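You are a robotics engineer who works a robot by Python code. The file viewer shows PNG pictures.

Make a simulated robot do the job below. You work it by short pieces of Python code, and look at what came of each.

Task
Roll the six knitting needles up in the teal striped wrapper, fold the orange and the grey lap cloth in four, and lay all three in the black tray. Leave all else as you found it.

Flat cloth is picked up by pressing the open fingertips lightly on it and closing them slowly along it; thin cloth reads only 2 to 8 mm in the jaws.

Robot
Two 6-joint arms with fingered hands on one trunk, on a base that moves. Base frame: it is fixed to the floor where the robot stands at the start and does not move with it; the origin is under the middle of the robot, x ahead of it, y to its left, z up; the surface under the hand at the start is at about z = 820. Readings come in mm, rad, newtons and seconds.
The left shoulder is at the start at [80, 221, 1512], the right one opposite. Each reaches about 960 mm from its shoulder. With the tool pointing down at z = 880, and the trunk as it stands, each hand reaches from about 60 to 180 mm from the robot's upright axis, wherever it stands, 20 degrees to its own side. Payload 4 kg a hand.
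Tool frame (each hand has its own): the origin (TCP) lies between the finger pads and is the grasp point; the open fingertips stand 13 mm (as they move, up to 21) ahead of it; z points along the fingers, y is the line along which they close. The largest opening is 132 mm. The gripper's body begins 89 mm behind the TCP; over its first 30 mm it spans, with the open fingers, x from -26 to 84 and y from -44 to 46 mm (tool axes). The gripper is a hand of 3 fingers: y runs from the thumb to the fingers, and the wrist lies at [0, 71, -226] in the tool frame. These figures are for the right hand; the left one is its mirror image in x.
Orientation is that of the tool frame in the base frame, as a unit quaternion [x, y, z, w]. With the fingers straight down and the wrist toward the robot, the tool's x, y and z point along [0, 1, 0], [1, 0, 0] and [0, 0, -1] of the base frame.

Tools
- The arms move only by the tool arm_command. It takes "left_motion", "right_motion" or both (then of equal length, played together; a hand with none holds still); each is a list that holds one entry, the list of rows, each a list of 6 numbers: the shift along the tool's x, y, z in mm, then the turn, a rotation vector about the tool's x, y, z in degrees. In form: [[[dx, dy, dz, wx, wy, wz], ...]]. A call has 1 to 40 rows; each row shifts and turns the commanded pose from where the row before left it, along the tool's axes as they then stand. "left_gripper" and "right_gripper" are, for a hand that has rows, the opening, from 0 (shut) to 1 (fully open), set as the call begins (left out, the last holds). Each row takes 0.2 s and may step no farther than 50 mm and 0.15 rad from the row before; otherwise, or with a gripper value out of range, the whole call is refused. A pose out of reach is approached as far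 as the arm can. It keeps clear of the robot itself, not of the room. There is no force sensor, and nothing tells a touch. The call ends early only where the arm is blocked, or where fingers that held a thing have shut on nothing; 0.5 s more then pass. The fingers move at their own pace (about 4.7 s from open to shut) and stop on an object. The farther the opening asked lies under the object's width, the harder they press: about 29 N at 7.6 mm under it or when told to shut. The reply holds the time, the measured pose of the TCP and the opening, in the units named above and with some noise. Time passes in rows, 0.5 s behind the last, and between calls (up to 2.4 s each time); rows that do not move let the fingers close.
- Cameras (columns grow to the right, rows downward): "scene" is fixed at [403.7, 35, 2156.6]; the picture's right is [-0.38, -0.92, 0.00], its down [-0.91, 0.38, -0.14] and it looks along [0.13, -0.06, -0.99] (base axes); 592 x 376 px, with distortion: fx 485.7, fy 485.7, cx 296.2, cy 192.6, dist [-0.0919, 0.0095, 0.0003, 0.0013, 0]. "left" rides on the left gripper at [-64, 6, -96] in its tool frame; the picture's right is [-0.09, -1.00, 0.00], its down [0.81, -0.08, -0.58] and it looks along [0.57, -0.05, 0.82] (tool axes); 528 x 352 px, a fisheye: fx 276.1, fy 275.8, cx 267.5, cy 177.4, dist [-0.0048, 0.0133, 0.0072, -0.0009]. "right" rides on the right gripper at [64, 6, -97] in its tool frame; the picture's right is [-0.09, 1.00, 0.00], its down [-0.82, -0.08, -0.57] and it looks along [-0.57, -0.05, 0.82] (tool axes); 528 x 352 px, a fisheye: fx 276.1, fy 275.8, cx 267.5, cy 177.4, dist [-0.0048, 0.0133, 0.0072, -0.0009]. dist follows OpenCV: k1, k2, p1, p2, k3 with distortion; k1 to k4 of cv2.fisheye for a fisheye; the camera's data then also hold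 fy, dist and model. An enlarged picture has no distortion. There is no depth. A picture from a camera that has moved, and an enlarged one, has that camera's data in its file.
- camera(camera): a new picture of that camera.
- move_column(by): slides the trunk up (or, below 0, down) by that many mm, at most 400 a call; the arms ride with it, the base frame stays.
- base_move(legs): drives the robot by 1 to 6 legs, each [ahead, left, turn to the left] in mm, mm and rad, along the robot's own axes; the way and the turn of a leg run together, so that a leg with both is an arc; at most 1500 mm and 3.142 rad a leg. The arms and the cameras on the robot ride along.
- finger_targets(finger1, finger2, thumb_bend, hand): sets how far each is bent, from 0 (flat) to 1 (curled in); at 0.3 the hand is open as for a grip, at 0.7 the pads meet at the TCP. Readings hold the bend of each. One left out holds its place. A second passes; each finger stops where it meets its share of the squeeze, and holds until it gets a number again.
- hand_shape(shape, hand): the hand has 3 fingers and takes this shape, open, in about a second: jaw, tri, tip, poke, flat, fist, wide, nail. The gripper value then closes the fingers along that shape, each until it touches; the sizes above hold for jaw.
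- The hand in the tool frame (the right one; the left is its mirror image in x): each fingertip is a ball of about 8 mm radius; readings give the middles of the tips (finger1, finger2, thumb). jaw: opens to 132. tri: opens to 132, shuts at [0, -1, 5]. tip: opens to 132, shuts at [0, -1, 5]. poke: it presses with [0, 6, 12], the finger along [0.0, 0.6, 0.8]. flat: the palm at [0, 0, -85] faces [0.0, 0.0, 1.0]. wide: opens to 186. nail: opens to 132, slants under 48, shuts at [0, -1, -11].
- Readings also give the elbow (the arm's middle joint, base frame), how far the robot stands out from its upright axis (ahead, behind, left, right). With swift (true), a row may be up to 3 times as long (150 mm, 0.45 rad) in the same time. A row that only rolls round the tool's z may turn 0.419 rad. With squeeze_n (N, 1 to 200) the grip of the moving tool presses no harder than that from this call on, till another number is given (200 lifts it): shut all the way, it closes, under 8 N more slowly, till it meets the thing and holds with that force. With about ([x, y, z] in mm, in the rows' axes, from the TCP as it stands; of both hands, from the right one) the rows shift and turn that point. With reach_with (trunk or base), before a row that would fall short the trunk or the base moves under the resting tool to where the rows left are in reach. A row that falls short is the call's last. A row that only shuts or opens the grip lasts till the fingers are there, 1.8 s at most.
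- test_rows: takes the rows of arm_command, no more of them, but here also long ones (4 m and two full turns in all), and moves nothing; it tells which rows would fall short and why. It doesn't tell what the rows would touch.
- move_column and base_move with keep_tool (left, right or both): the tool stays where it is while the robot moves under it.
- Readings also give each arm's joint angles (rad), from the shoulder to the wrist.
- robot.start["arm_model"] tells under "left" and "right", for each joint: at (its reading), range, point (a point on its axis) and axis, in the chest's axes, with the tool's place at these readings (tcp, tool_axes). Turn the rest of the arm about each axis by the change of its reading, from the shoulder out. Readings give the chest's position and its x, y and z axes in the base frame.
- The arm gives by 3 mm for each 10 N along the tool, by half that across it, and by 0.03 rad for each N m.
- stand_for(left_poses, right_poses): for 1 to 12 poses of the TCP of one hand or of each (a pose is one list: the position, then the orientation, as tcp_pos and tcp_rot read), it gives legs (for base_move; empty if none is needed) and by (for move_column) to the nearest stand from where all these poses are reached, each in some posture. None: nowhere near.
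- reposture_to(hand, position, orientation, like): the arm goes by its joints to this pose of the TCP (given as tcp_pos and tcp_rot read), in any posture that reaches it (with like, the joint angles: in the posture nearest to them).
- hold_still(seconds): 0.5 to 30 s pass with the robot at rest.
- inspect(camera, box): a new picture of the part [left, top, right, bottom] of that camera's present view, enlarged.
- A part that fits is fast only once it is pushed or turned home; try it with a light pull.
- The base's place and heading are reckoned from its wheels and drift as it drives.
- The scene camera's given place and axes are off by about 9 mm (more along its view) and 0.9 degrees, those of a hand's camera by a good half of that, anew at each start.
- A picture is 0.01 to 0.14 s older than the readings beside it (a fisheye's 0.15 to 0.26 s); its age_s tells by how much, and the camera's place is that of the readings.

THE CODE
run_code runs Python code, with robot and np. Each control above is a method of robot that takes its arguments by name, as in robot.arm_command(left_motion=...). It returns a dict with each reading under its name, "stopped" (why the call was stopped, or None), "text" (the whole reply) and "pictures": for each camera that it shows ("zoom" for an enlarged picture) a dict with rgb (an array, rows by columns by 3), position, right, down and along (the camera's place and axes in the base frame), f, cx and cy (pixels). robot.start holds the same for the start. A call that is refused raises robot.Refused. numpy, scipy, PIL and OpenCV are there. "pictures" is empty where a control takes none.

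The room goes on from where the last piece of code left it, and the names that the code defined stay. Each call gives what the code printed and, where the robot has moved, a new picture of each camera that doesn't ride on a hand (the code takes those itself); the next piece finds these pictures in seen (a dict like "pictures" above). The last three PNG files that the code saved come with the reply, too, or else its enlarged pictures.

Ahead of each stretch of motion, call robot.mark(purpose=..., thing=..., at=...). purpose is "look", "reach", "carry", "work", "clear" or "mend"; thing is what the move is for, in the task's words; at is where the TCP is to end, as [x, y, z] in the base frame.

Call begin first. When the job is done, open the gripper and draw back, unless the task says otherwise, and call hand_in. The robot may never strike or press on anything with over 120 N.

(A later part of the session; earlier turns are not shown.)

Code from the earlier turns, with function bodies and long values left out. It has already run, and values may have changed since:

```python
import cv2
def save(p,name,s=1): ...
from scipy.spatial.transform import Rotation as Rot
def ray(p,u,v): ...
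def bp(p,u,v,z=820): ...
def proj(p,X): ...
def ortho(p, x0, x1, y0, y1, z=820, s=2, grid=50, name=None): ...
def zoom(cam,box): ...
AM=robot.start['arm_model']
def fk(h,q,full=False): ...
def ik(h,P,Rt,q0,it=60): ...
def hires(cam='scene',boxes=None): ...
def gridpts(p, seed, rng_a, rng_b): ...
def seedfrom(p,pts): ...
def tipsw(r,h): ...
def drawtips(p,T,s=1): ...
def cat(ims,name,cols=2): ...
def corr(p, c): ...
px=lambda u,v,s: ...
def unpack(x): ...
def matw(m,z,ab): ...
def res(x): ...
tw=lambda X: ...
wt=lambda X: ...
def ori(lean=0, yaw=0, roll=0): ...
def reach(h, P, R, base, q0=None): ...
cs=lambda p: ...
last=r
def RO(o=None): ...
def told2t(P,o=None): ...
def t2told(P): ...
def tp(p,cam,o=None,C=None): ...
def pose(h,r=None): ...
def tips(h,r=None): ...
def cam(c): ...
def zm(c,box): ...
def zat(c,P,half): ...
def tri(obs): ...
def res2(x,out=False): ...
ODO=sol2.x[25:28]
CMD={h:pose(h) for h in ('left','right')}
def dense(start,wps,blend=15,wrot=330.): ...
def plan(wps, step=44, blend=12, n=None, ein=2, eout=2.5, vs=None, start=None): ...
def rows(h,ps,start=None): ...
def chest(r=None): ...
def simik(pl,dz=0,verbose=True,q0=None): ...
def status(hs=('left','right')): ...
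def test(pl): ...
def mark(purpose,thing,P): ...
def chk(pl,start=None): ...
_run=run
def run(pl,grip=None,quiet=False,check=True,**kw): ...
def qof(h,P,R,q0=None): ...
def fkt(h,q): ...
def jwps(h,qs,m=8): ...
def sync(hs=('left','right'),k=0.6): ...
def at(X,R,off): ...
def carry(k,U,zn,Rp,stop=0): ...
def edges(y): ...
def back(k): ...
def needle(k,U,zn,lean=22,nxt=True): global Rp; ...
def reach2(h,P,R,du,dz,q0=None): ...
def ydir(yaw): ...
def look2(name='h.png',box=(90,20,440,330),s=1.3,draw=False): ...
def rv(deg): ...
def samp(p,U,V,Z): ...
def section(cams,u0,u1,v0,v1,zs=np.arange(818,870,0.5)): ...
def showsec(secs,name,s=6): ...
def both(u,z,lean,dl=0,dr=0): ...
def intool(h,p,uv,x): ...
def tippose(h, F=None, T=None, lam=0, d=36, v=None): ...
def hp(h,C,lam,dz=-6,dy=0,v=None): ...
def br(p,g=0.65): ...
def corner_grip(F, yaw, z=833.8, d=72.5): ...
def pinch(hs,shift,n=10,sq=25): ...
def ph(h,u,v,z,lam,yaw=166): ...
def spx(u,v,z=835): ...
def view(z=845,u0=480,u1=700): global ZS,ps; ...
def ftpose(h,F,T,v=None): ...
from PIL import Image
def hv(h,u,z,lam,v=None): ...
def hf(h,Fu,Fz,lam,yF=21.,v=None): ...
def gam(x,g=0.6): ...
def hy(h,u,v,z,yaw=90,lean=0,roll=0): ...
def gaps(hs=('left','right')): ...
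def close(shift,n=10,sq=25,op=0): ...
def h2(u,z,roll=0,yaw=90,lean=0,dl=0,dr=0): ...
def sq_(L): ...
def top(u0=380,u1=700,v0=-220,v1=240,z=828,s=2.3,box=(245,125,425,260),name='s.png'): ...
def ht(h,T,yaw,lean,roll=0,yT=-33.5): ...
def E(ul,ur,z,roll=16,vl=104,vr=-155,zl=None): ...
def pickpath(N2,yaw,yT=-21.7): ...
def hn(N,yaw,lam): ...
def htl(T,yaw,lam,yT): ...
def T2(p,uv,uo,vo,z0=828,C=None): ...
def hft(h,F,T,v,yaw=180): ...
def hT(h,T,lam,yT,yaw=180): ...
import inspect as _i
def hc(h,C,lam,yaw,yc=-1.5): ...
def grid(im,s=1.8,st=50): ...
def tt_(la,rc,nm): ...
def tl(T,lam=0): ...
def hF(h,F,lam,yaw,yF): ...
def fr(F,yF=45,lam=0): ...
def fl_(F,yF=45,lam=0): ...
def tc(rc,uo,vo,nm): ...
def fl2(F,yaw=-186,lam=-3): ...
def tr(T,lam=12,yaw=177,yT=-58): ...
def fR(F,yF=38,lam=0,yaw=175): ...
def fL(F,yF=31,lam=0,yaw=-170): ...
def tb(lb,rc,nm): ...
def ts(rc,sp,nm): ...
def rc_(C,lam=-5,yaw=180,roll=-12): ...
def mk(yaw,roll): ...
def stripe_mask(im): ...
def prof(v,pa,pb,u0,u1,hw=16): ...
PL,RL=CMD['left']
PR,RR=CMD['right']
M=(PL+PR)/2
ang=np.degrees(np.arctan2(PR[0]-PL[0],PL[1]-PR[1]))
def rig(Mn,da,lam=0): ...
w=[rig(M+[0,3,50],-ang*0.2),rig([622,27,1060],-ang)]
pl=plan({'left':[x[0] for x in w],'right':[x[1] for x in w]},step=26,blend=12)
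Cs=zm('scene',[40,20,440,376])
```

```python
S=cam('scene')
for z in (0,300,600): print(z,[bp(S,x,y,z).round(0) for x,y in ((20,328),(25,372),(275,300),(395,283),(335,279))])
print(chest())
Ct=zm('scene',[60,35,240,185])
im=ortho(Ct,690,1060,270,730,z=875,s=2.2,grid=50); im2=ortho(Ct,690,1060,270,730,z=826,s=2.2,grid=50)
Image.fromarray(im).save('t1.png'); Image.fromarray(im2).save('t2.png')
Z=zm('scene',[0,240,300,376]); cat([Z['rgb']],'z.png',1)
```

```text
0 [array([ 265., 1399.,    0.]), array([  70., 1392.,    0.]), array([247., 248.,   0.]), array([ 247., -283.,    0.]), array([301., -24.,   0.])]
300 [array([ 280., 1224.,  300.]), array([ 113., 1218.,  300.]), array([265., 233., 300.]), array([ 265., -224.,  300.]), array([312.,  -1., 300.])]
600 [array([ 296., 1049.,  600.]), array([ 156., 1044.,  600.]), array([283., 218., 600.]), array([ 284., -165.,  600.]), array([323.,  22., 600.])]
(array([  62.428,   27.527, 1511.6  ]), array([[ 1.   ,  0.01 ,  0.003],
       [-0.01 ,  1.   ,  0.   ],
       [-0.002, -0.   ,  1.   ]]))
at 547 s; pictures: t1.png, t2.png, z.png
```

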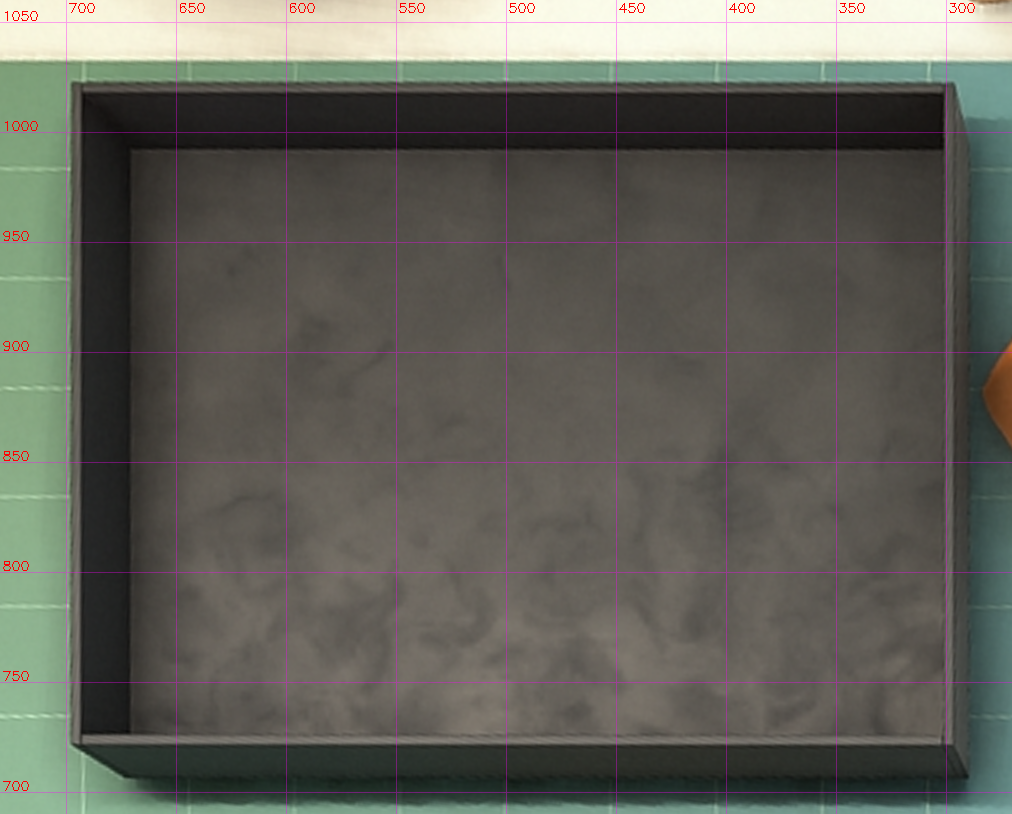

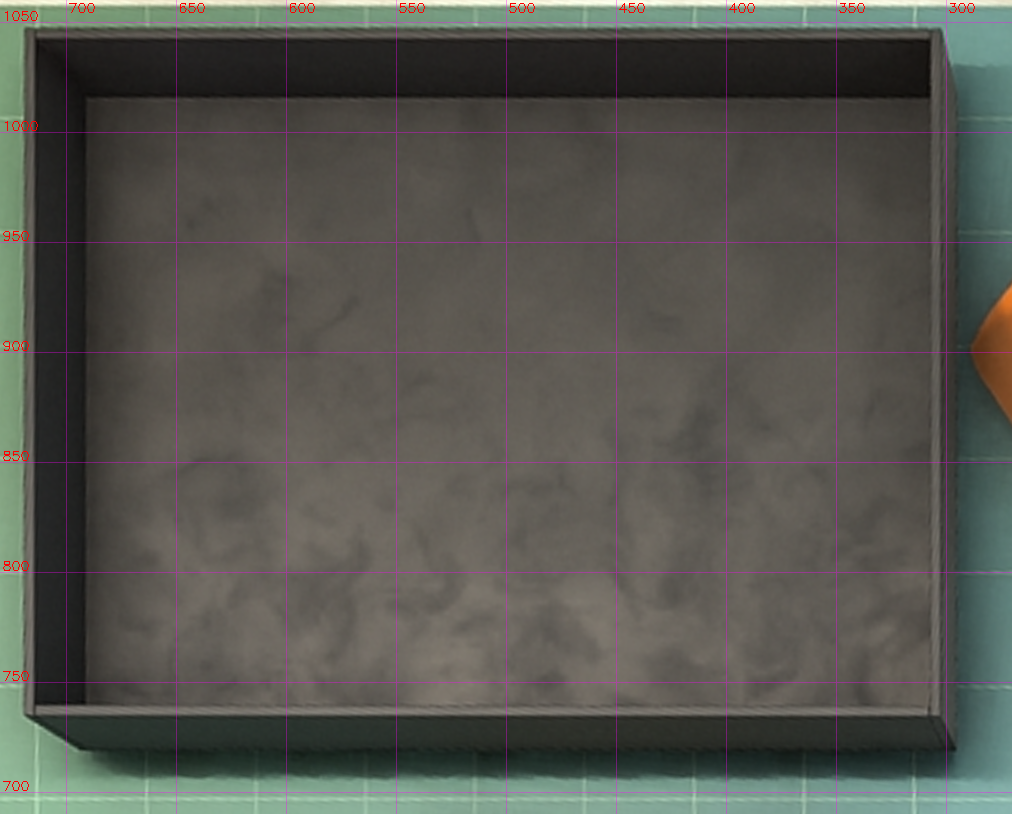

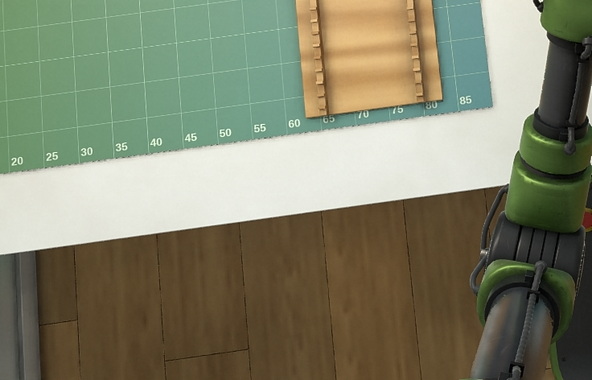

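```python
mark('carry','the rolled wrapper with the needles',[798,577,842])
last=robot.base_move(legs=[[-2,468,0.01]]); print(last['stopped'],last['robot x, y, heading'])
last=robot.move_column(by=-105); print(last['stopped'])
for h in CMD: CMD[h]=pose(h)
status(); print(chest()); print(gaps(('left','right')))
pL=cam('left'); pR=cam('right'); cat([pL['rgb'],pR['rgb']],'f.png',2)
```

```text
None [191.4, 466.0, -0.271]
None
left P [619.5 595.1 957.2] err [0. 0. 0.] rerr [0. 0. 0.] w 11.4 tips [[-11.4, 10.7, 4.5], [11.7, 14.8, 5.2], [-0.5, -10.0, 0.8]] q [-0.314, 0.202, 0.0, 1.888, -0.206, -1.412, -2.862]
right P [621.4 430.5 957. ] err [0. 0. 0.] rerr [0. 0. 0.] w 12.0 tips [[12.0, 9.7, 5.2], [-11.4, 11.8, 4.9], [0.0, -13.3, 1.8]] q [-0.354, 0.225, 0.0, 1.857, -0.281, -1.436, -2.758]
t 552.7 stopped None chest z 1406.5
(array([  60.784,  504.728, 1406.5  ]), array([[ 1.   , -0.003,  0.002],
       [ 0.003,  1.   ,  0.   ],
       [-0.002, -0.   ,  1.   ]]))
{'left': (np.float64(20.7), np.float64(24.8)), 'right': (np.float64(23.0), np.float64(25.1))}
at 553 s; pictures: scene, f.png
```

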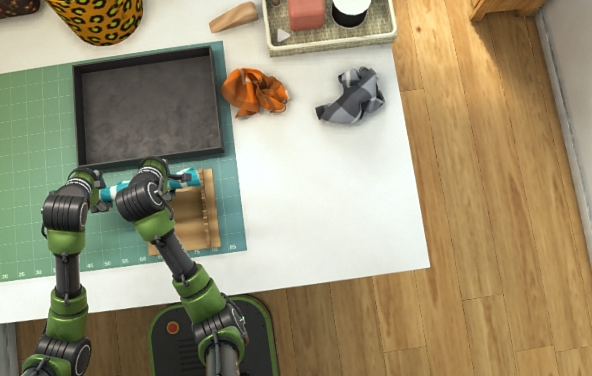

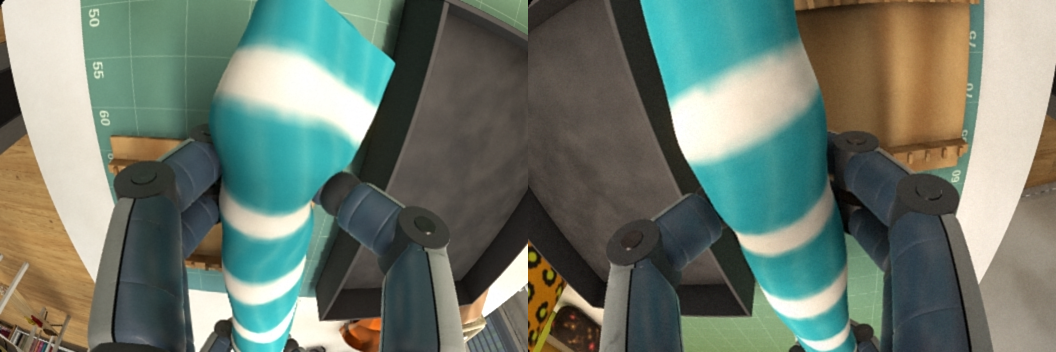

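```python
K={'nl':(720,695,882),'nr':(720,296,882),'fl':(1019,695,882),'fr':(1019,296,882)}
def ov(p,pts,s=1.0):
    im=np.ascontiguousarray(np.array(p['rgb']).astype(np.uint8)); im=cv2.resize(im,None,fx=s,fy=s)
    for P in pts:
        x=np.ravel(proj(p,np.array(P,float)))*s
        if np.isfinite(x).all() and abs(x).max()<3000: cv2.circle(im,(int(x[0]),int(x[1])),2,(255,0,0),-1)
    return im
rim=[(720,v,882) for v in np.linspace(296,695,30)]+[(u,vv,882) for u in np.linspace(720,1019,20) for vv in (296,695)]
a=zat('left',np.array(K['nr'],float),30); b=zat('right',np.array(K['nl'],float),30); c=zm('left',[400,0,500,100]); e=zm('right',[60,0,200,140])
cat([ov(a,rim),ov(b,rim),ov(c,rim),ov(e,rim)],'z.png',2)
```

```text
at 557 s; pictures: z.png
```

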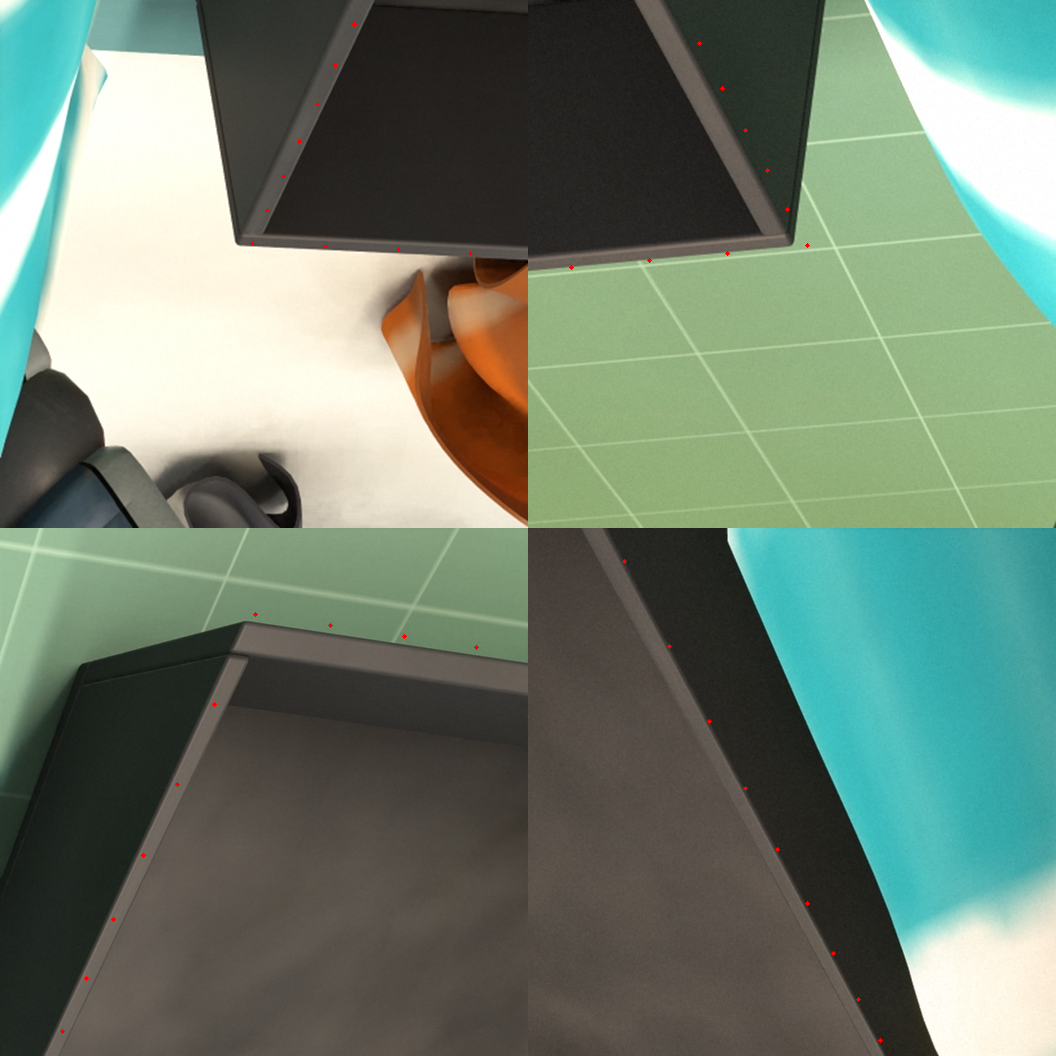

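```python
PL,RL=CMD['left']; PR,RR=CMD['right']; PL=PL-[0,1.7,1.6]; PR=PR-[0,1.7,1.6]; M=(PL+PR)/2
w=[rig(x,0) for x in ((690,500,937),(735,495,911),(766,494,893),(785,494,866),(797,494,850))]
mark('carry','the rolled wrapper with the needles',[802,577,843])
pl=plan({'left':[x[0] for x in w],'right':[x[1] for x in w]},step=22,blend=6,vs=[1.2,1,0.8,0.6,0.5])
print(len(pl['left']))
run(pl)
print(gaps(('left','right')))
look2('h.png',box=(90,0,442,352),s=1.4)
Ct=zm('scene',[40,35,240,215]); cat([Ct['rgb']],'s.png',1)
```

```text
14
left P [796.2 576.  849. ] err [ 0.1 -0.3 -1.1] rerr [0.2 0.  0. ] w 9.9 tips [[-11.4, 10.7, 4.5], [11.7, 14.8, 5.2], [-0.8, -10.6, 2.5]] q [-0.255, 0.674, 0.0, 0.831, -0.227, -0.826, -2.787]
right P [798.1 411.6 849.7] err [ 0.2 -0.1 -0.2] rerr [ 0.  0. -0.] w 12.0 tips [[12.0, 9.7, 5.2], [-11.4, 11.8, 4.9], [0.0, -13.3, 1.8]] q [-0.222, 0.667, 0.0, 0.846, -0.265, -0.855, -2.726]
t 560.6 stopped None chest z 1406.4
{'left': (np.float64(21.3), np.float64(25.4)), 'right': (np.float64(23.0), np.float64(25.1))}
at 562 s; pictures: scene, h.png, s.png
```

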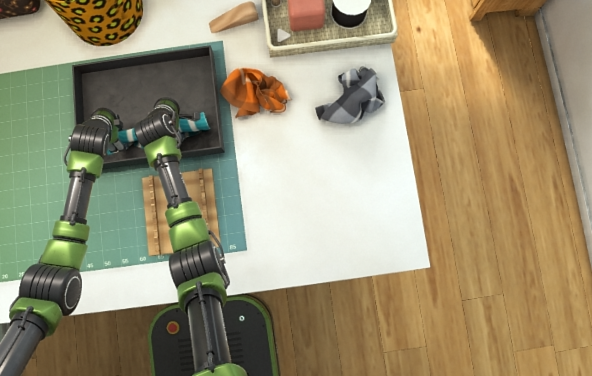

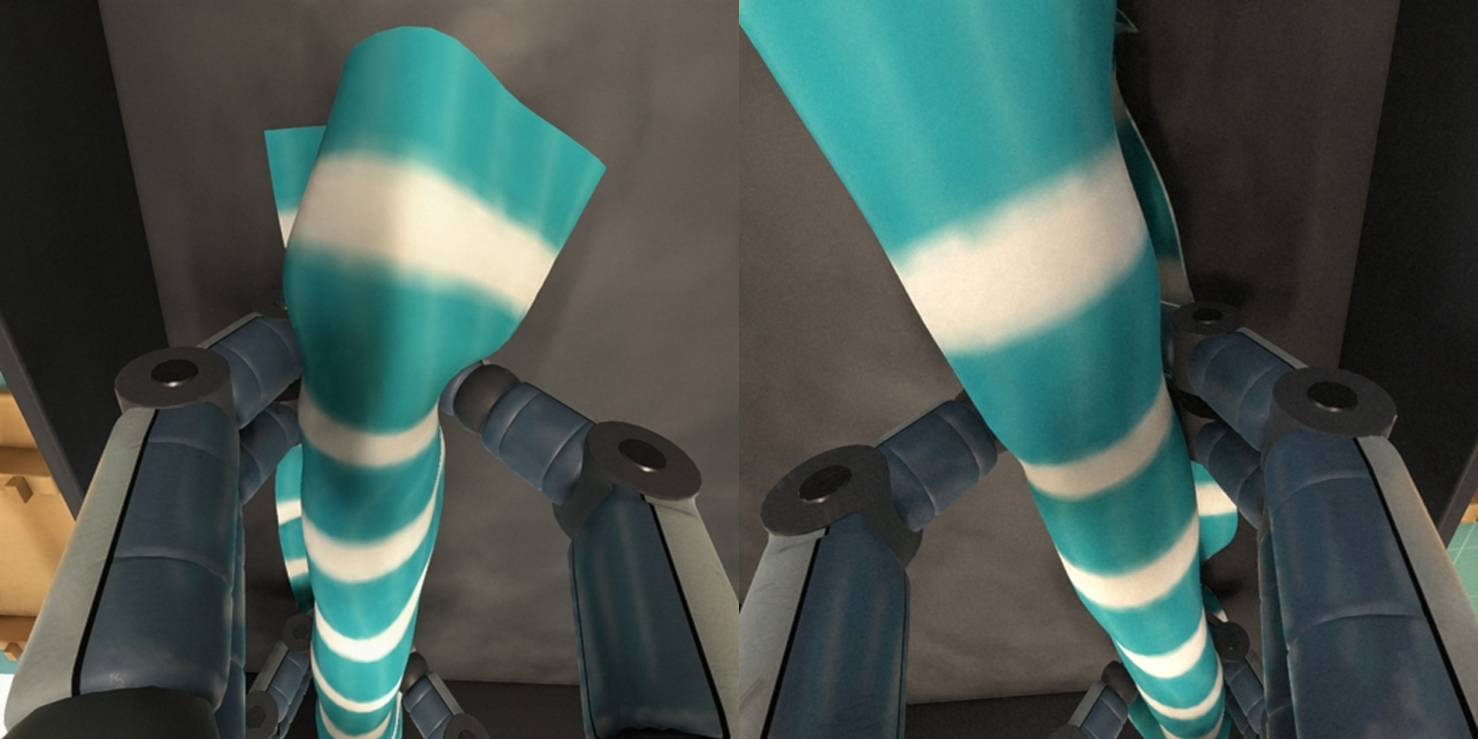

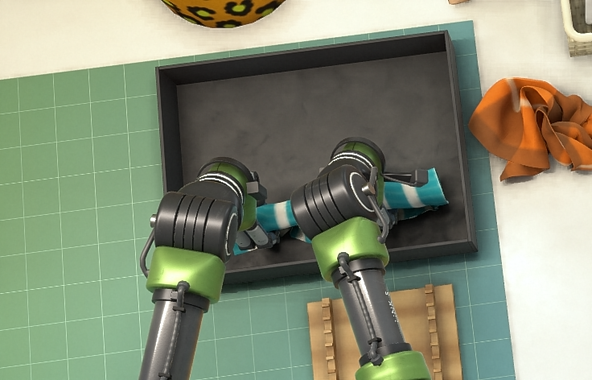

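```python
w=[rig(x,0) for x in [(800,494,846.5),(802,494,844.5),(802,494,844.5),(802.5,494,844.5),(803,494,844.5),(803.5,494,844.5),(804,494,844.5),(805,494,844.5),(806,494,844.5),(807,494,844.5),(808,494,844.5),(809,494,844.5)]]
mark('carry','the rolled wrapper with the needles',w[1][0][0])
run({'left':[x[0] for x in w[:2]],'right':[x[1] for x in w[:2]]},quiet=True)
mark('clear','the rolled wrapper with the needles',w[-1][0][0])
run({'left':[x[0] for x in w[2:]],'right':[x[1] for x in w[2:]]},{'left':68,'right':68})
look2('h.png',box=(90,0,442,352),s=1.4)
Ct=zm('scene',[40,35,240,215]); cat([Ct['rgb']],'s.png',1)
```

```text
left P [808.3 575.2 843.7] err [ 0.2 -1.1 -0.9] rerr [0.2 0.  0. ] w 68.1 tips [[-12.3, 42.2, 5.1], [12.5, 41.6, 5.8], [-0.3, -43.4, 3.9]] q [-0.251, 0.738, 0.0, 0.7, -0.243, -0.761, -2.77]
right P [810.2 411.3 844.1] err [ 0.3 -0.5 -0.3] rerr [0. 0. 0.] w 69.0 tips [[11.8, 43.0, 4.5], [-11.9, 41.8, 4.9], [0.1, -42.2, 3.8]] q [-0.218, 0.728, 0.0, 0.721, -0.279, -0.791, -2.707]
t 567.5 stopped None chest z 1406.4
at 569 s; pictures: scene, h.png, s.png
```

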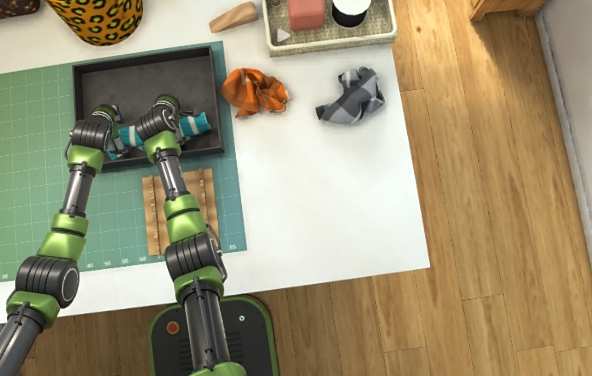

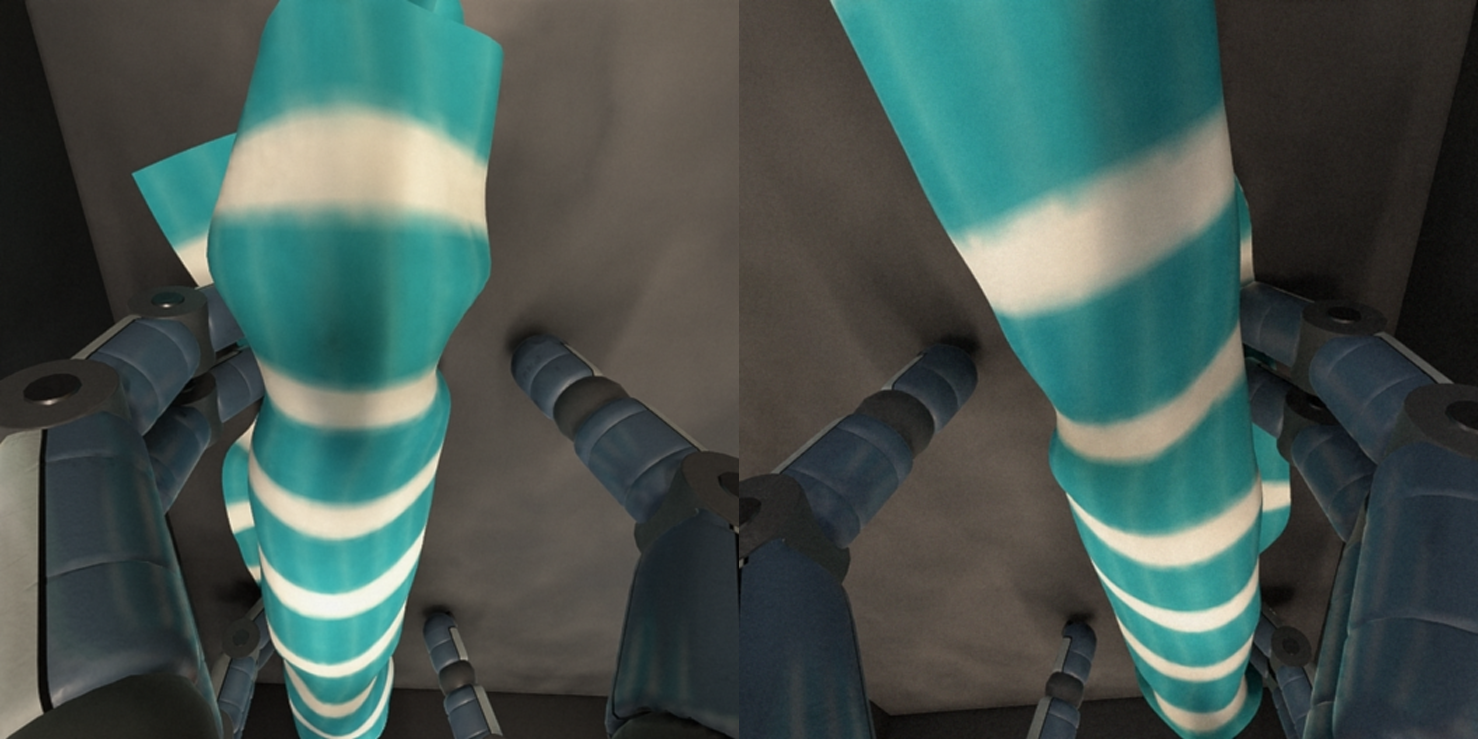

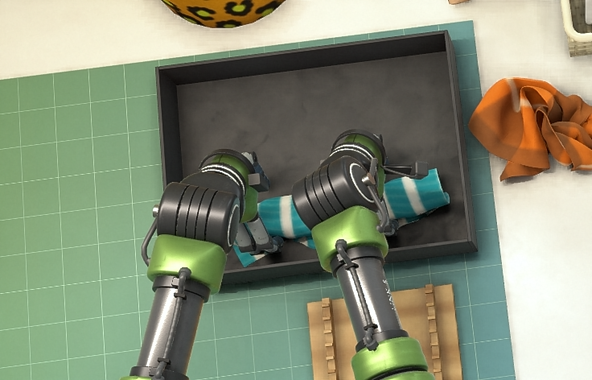

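```python
w=[rig(x,0) for x in [(808,494,849),(802,494,861),(797,494,878),(792,494,915),(770,494,965)]]
mark('clear','the rolled wrapper with the needles',w[-1][0][0])
pl=plan({'left':[x[0] for x in w],'right':[x[1] for x in w]},step=24,blend=4,vs=[0.3,0.4,0.5,0.9,1.2],ein=1)
print(len(pl['left']))
run(pl,{'left':74,'right':74})
look2('h.png',box=(90,0,442,352),s=1.4)
Ct=zm('scene',[40,35,240,215]); cat([Ct['rgb']],'s.png',1)
```

```text
9
left P [769.  575.4 964.1] err [-0.1 -0.8 -1. ] rerr [ 0.3 -0.   0.1] w 73.8 tips [[-11.5, 44.8, 5.7], [11.7, 44.6, 4.2], [-0.7, -45.5, 3.5]] q [-0.269, 0.59, 0.0, 1.312, -0.188, -1.218, -2.866]
right P [771.1 411.3 964.1] err [ 0.1 -0.5 -0.8] rerr [ 0.  -0.  -0.1] w 74.1 tips [[12.2, 45.8, 5.4], [-11.9, 44.8, 4.8], [-0.2, -45.9, 4.2]] q [-0.232, 0.586, 0.0, 1.321, -0.218, -1.239, -2.822]
t 571.6 stopped None chest z 1406.4
at 572 s; pictures: scene, h.png, s.png
```

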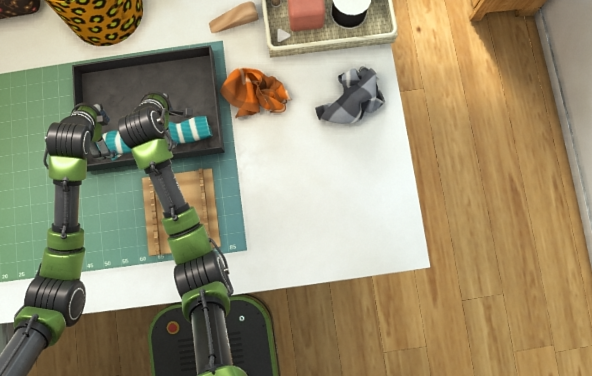

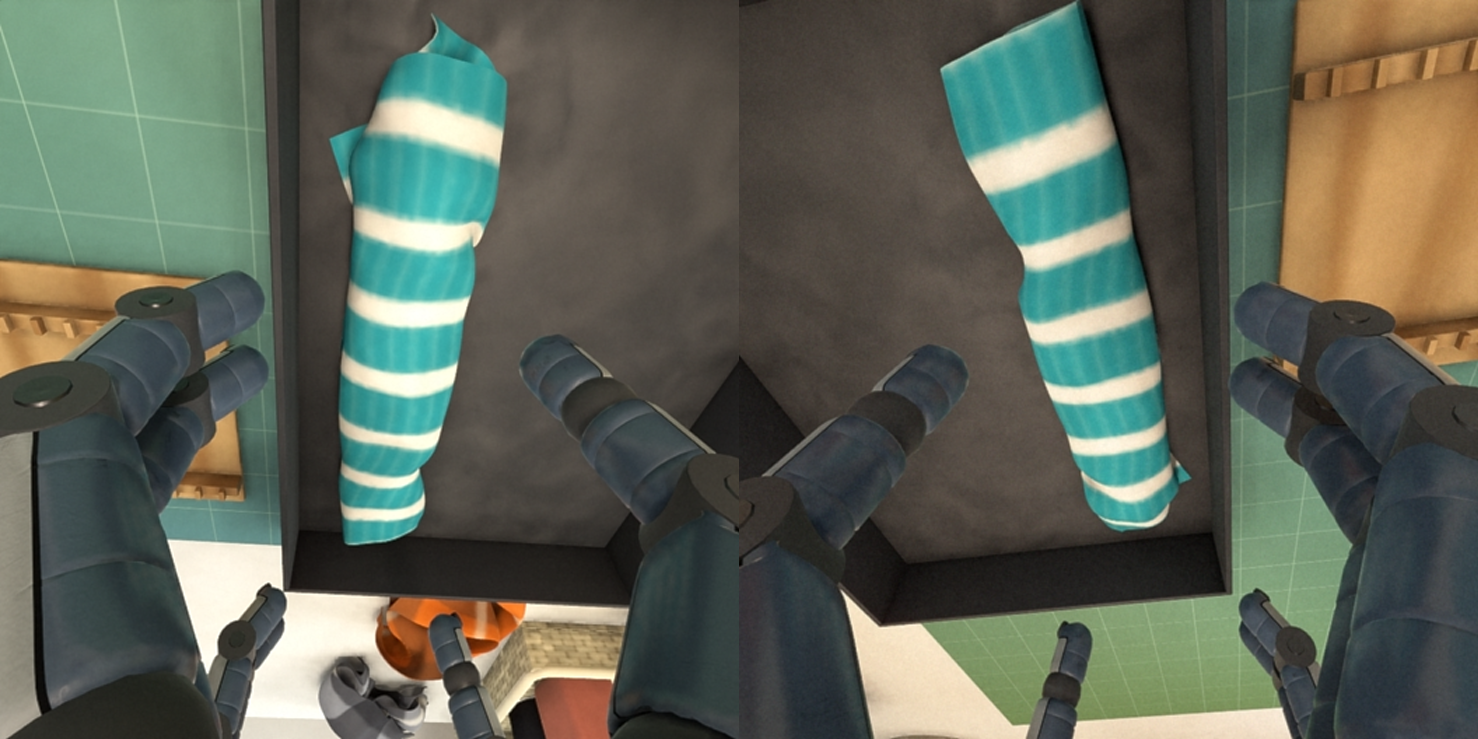

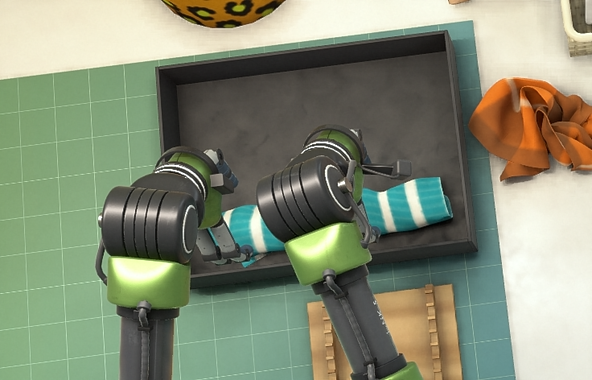

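```python
a=zm('scene',[208,52,304,126]); b=zm('scene',[302,56,398,130])
ia=ortho(a,790,990,70,310,z=835,s=4,grid=0); ib=ortho(b,735,945,-195,45,z=835,s=4,grid=0)
def axes(im,u1,v1,s,st=20):
    im=np.ascontiguousarray(im)
    for u in np.arange(np.floor(u1/st)*st,u1-im.shape[0]/s,-st):
        r=int((u1-u)*s); cv2.line(im,(0,r),(8,r),(255,0,0),1); cv2.putText(im,str(int(u)),(10,r+4),0,0.4,(255,0,0),1)
    for v in np.arange(np.floor(v1/st)*st,v1-im.shape[1]/s,-st):
        c=int((v1-v)*s); cv2.line(im,(c,0),(c,8),(255,0,0),1); cv2.putText(im,str(int(v)),(c-10,20),0,0.4,(255,0,0),1)
    return im
Image.fromarray(axes(ia,990,310,4)).save('o.png'); Image.fromarray(axes(ib,945,45,4)).save('g.png')
c=zm('left',[215,265,345,352]); cat([c['rgb']],'z.png',1)
am=robot.start['arm_model']['left']
print([ (j.get('range')) for j in (am['joints'] if 'joints' in am else am) if isinstance(j,dict)])
```

```text
[]
at 572 s; pictures: o.png, g.png, z.png
```

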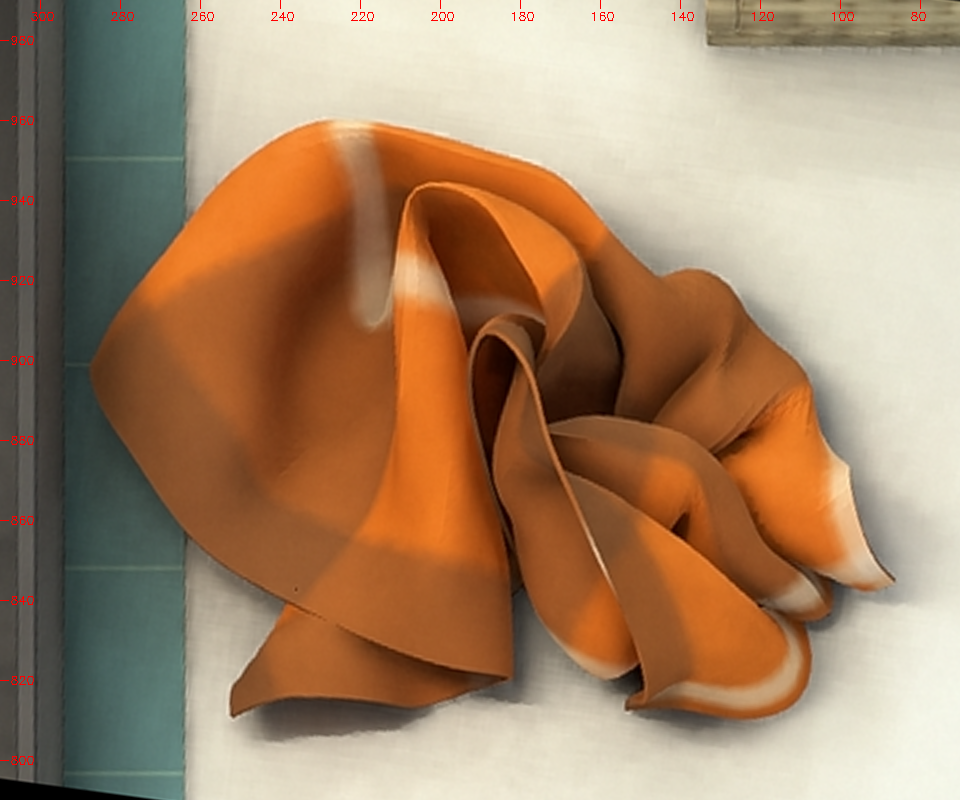

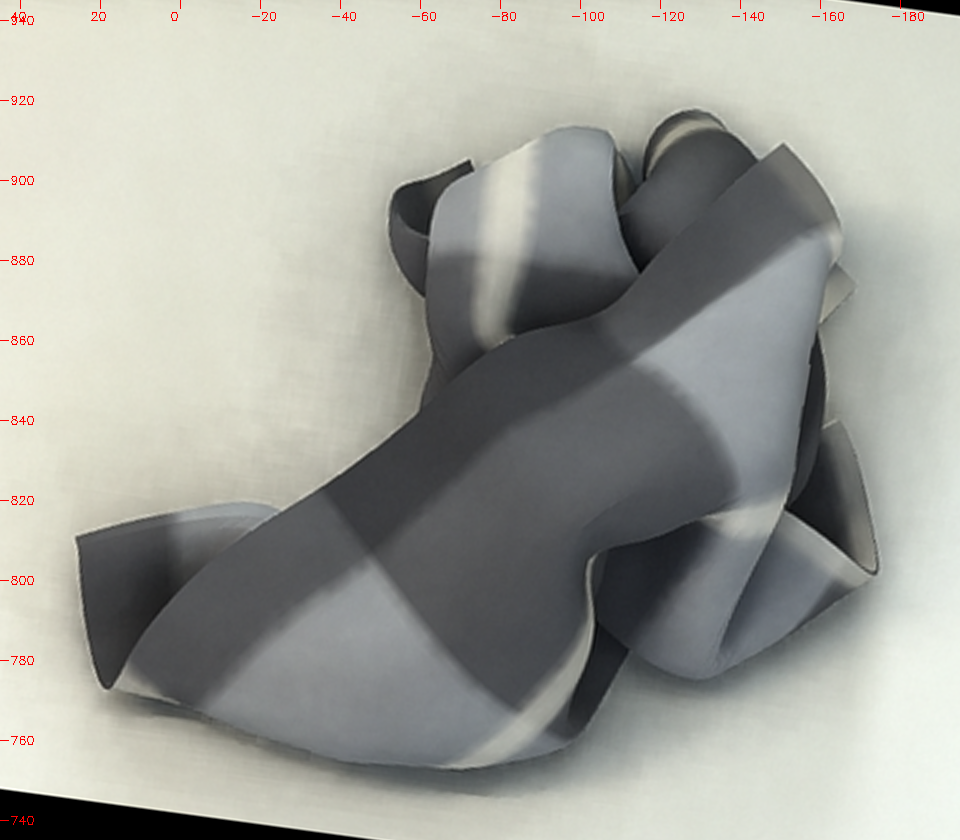

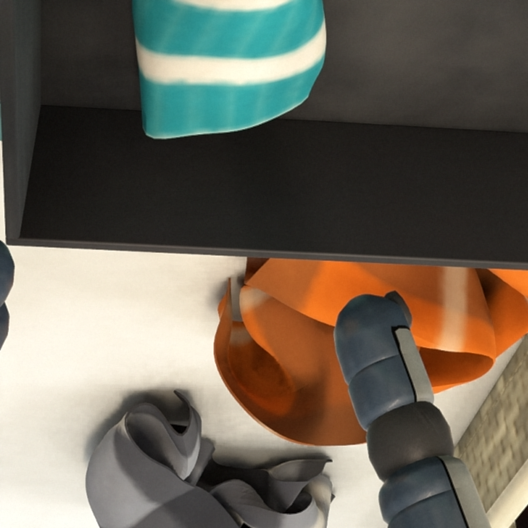

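```python
print(np.round(AM['left']['range'],2)); print(np.round(AM['right']['range'],2))
def rq(h,P,R,cv,cz,q0=None):
    c=np.array([61.,cv,cz]); best=None
    for q in ([q0] if q0 is not None else [])+[np.array([-0.3,0.3,0,1.2,-0.3,-1.0,-2.6]),np.array([0,0.4,0,1.0,0,-1.5,0.]),np.array([-0.3,0.3,0,1.2,-1.2,-0.8,-1.6])]:
        q,e=ik(h,np.array(P,float)-c,R,q,120)
        if best is None or e<best[1]: best=(q,e)
        if e<1: break
    return best
for cz in (1406,1340,1280):
    print('chest',cz)
    for nm,P,yaw,lam in [('far',(820,200,835),180,0),('far l-20',(850,200,835),180,-20),('far diag',(730,210,835),135,0),('mid diag',(560,210,835),135,0),('near',(420,150,835),180,0),
                         ('high180',(700,200,1200),180,-60),('high180 u560',(560,200,1200),180,-70),('high135',(700,200,1200),135,-40),('high135 u560',(560,200,1050),135,-20),('tray',(975,130,850),180,-40),('tray diag',(965,130,850),150,-35)]:
        q,e=rq('left',P,ori(lam,-yaw),60,cz); print('  ',nm,round(e,1),q.round(2))
```

```text
[[-1.87  1.87]
 [-1.15  2.16]
 [ 0.    0.  ]
 [ 0.03  2.57]
 [-2.86  2.86]
 [-2.01  2.01]
 [-3.    3.  ]]
[[-1.87  1.87]
 [-1.15  2.16]
 [ 0.    0.  ]
 [ 0.03  2.57]
 [-2.86  2.86]
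 [-2.01  2.01]
 [-3.    3.  ]]
chest 1406
   far 0.0 [-0.13  0.79  0.    0.57 -0.13 -0.67 -2.94]
   far l-20 0.0 [-0.14  0.61  0.    0.77 -0.34 -0.37 -2.75]
   far diag 0.0 [-0.22  0.51  0.    1.07 -0.61 -1.22 -2.03]
   mid diag 0.1 [-0.31  0.03  0.    1.73 -0.61 -1.43 -2.06]
   near 0.1 [-0.55 -0.35  0.    2.09 -0.38 -1.14 -2.54]
   high180 0.0 [-0.24  0.09  0.    2.26 -0.39 -0.64 -2.86]
   high180 u560 0.0 [-0.4  -0.36  0.    2.55 -1.02 -0.45 -2.31]
   high135 0.0 [-0.48  0.52  0.    1.88 -1.23 -1.5  -2.44]
   high135 u560 0.0 [-0.51  0.13  0.    2.16 -1.   -1.73 -2.32]
   tray 98.6 [-0.23  0.98  0.    0.03 -2.86 -0.39  0.06]
   tray diag 95.7 [-0.35  0.83  0.    0.43 -1.47 -0.62 -1.4 ]
chest 1340
   far 0.1 [-0.13  0.72  0.    0.89 -0.1  -0.92 -2.98]
   far l-20 0.1 [-0.14  0.56  0.    1.05 -0.22 -0.59 -2.89]
   far diag 0.0 [-0.22  0.5   0.    1.26 -0.58 -1.38 -2.14]
   mid diag 0.0 [-0.31  0.06  0.    1.89 -0.61 -1.58 -2.17]
   near 0.2 [-0.55 -0.32  0.    2.26 -0.35 -1.33 -2.62]
   high180 0.0 [-0.24  0.24  0.    2.33 -0.31 -0.84 -2.97]
   high180 u560 62.4 [-0.4  -0.21  0.    2.57 -0.67 -0.63 -2.71]
   high135 0.1 [-0.48  0.64  0.    1.9  -1.22 -1.55 -2.58]
   high135 u560 0.1 [-0.51  0.26  0.    2.23 -1.04 -1.83 -2.49]
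   tray 49.8 [-0.23  0.85  0.    0.43 -2.53 -0.16 -0.55]
   tray diag 58.4 [-0.33  0.81  0.    0.61 -1.36 -0.68 -1.56]
chest 1280
   far 0.2 [-0.13  0.72  0.    1.06 -0.09 -1.09 -3.  ]
   far l-20 0.1 [-0.14  0.57  0.    1.22 -0.18 -0.75 -2.94]
   far diag 0.1 [-0.22  0.53  0.    1.39 -0.57 -1.51 -2.23]
   mid diag 0.0 [-0.31  0.12  0.    2.   -0.62 -1.73 -2.27]
   near 0.0 [-0.55 -0.26  0.    2.4  -0.34 -1.52 -2.69]
   high180 7.7 [-0.24  0.39  0.    2.36 -0.27 -1.02 -3.  ]
   high180 u560 106.0 [-0.4  -0.03  0.    2.57 -0.5  -0.87 -2.94]
   high135 0.0 [-0.48  0.77  0.    1.9  -1.22 -1.59 -2.7 ]
   high135 u560 0.0 [-0.51  0.4   0.    2.27 -1.09 -1.92 -2.66]
   tray 6.1 [-0.23  0.97  0.    0.34 -1.95 -0.22 -1.14]
   tray diag 42.3 [-0.35  0.97  0.    0.46 -1.31 -0.78 -1.64]
at 572 s; pictures: none, as the robot has not moved
```

```python
mark('reach','the orange lap cloth',[815,170,900])
last=robot.base_move(legs=[[0,-405,-0.003]]); print(last['stopped'],last['robot x, y, heading'])
for h in CMD: CMD[h]=pose(h)
status(); print(chest())
pL=cam('left'); pR=cam('right'); cat([pL['rgb'],pR['rgb']],'f.png',2)
a=zat('left',np.array([880,185,840.]),110); b=zat('right',np.array([880,185,840.]),70)
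cat([grid(a['rgb'],1.7),grid(b['rgb'],1.7)],'z2.png',2)
```

```text
None [87.1, 84.1, -0.272]
left P [768.9 172.4 964.1] err [0. 0. 0.] rerr [0. 0. 0.] w 73.8 tips [[-11.5, 44.8, 5.7], [11.7, 44.6, 4.2], [-0.7, -45.5, 3.5]] q [-0.267, 0.59, 0.0, 1.312, -0.188, -1.22, -2.866]
right P [770.2   7.8 965.6] err [0. 0. 0.] rerr [0. 0. 0.] w 74.1 tips [[12.2, 45.8, 5.4], [-11.9, 44.8, 4.8], [-0.2, -45.9, 4.2]] q [-0.232, 0.586, 0.0, 1.325, -0.216, -1.243, -2.824]
t 574.3 stopped None chest z 1406.4
(array([  62.02 ,  105.014, 1406.4  ]), array([[ 1.   ,  0.001,  0.004],
       [-0.001,  1.   ,  0.002],
       [-0.003, -0.002,  1.   ]]))
at 574 s; pictures: scene, f.png, z2.png
```

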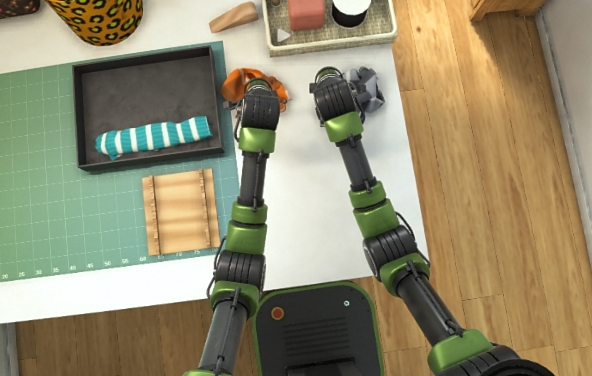

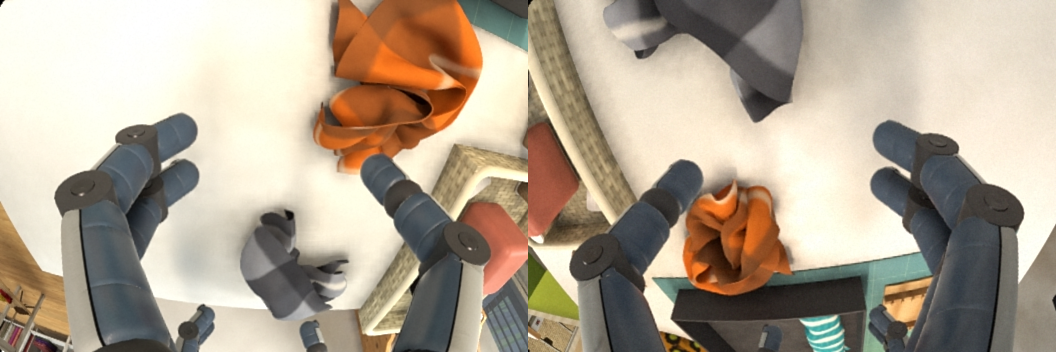

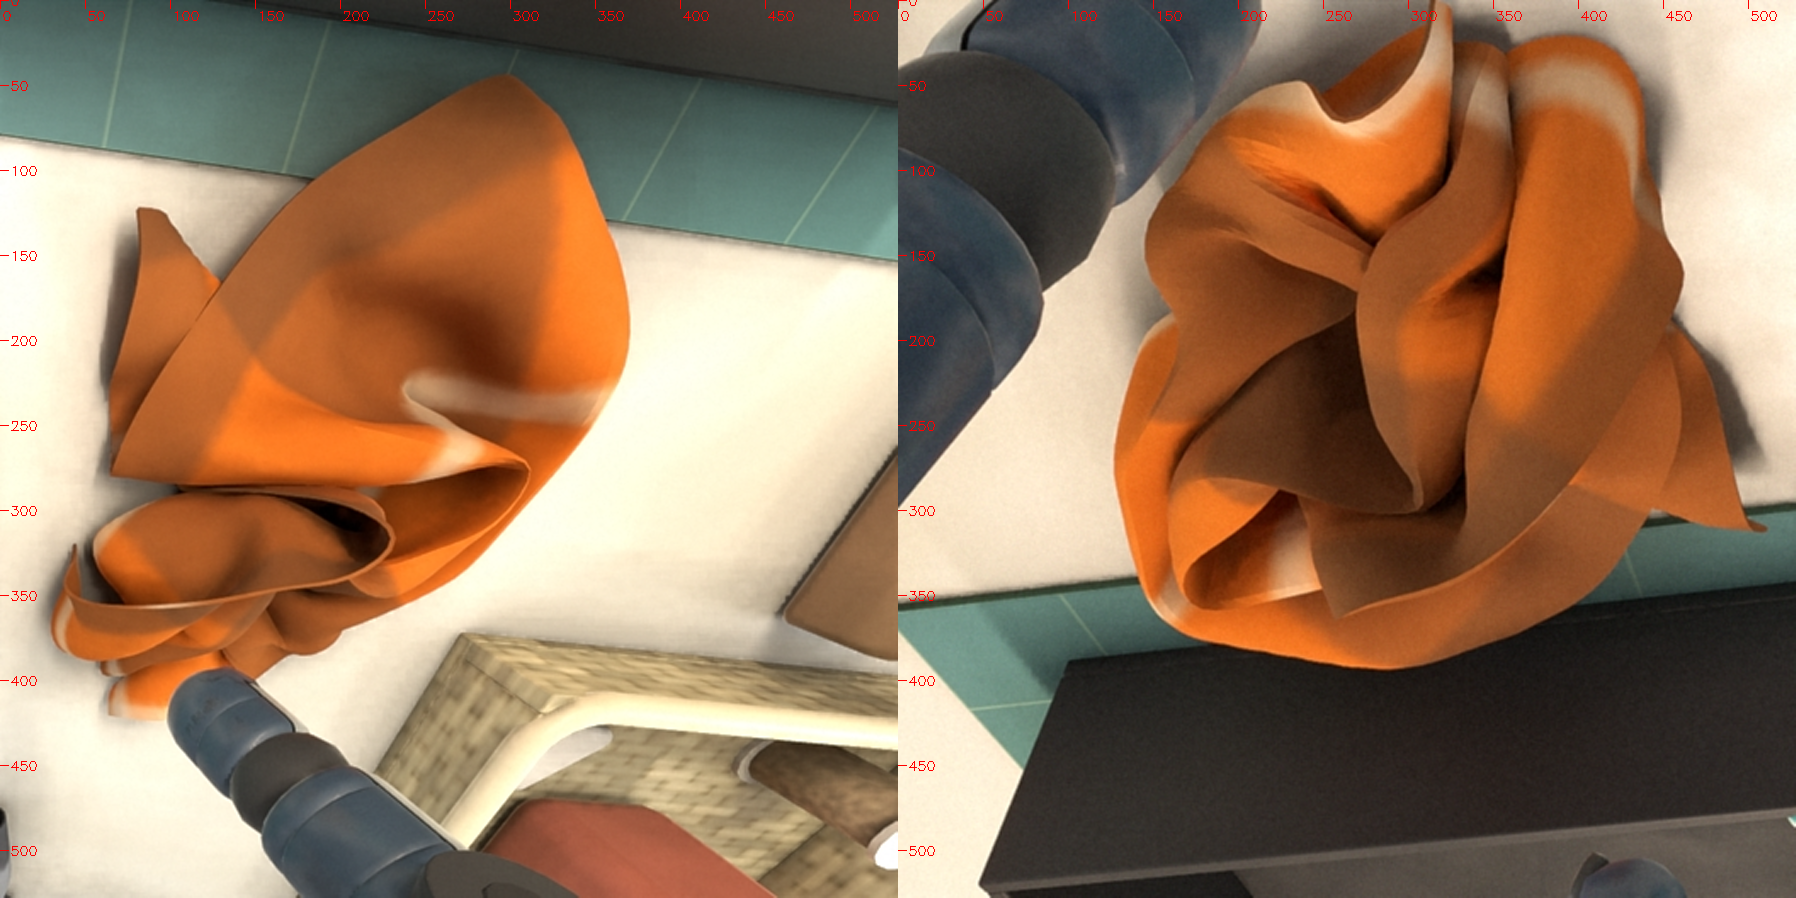

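```python
a=zat('left',np.array([825,185,845.]),75); b=zat('right',np.array([825,185,845.]),52)
S2=zm('scene',[208,52,304,126])
cat([grid(a['rgb'],1.7),grid(b['rgb'],1.7)],'z2.png',2)
print(a['position'],b['position'],S2['position'])
# drift check on the tray's near right rim corner and mat edge
c=zat('right',np.array([720,296,882.]),25); cat([ov(c,rim)],'z.png',1)
```

```text
[ 754.221  234.021 1061.292] [ 756.074  -53.947 1058.852] [ 377.683  141.923 2154.352]
at 574 s; pictures: z2.png, z.png
```

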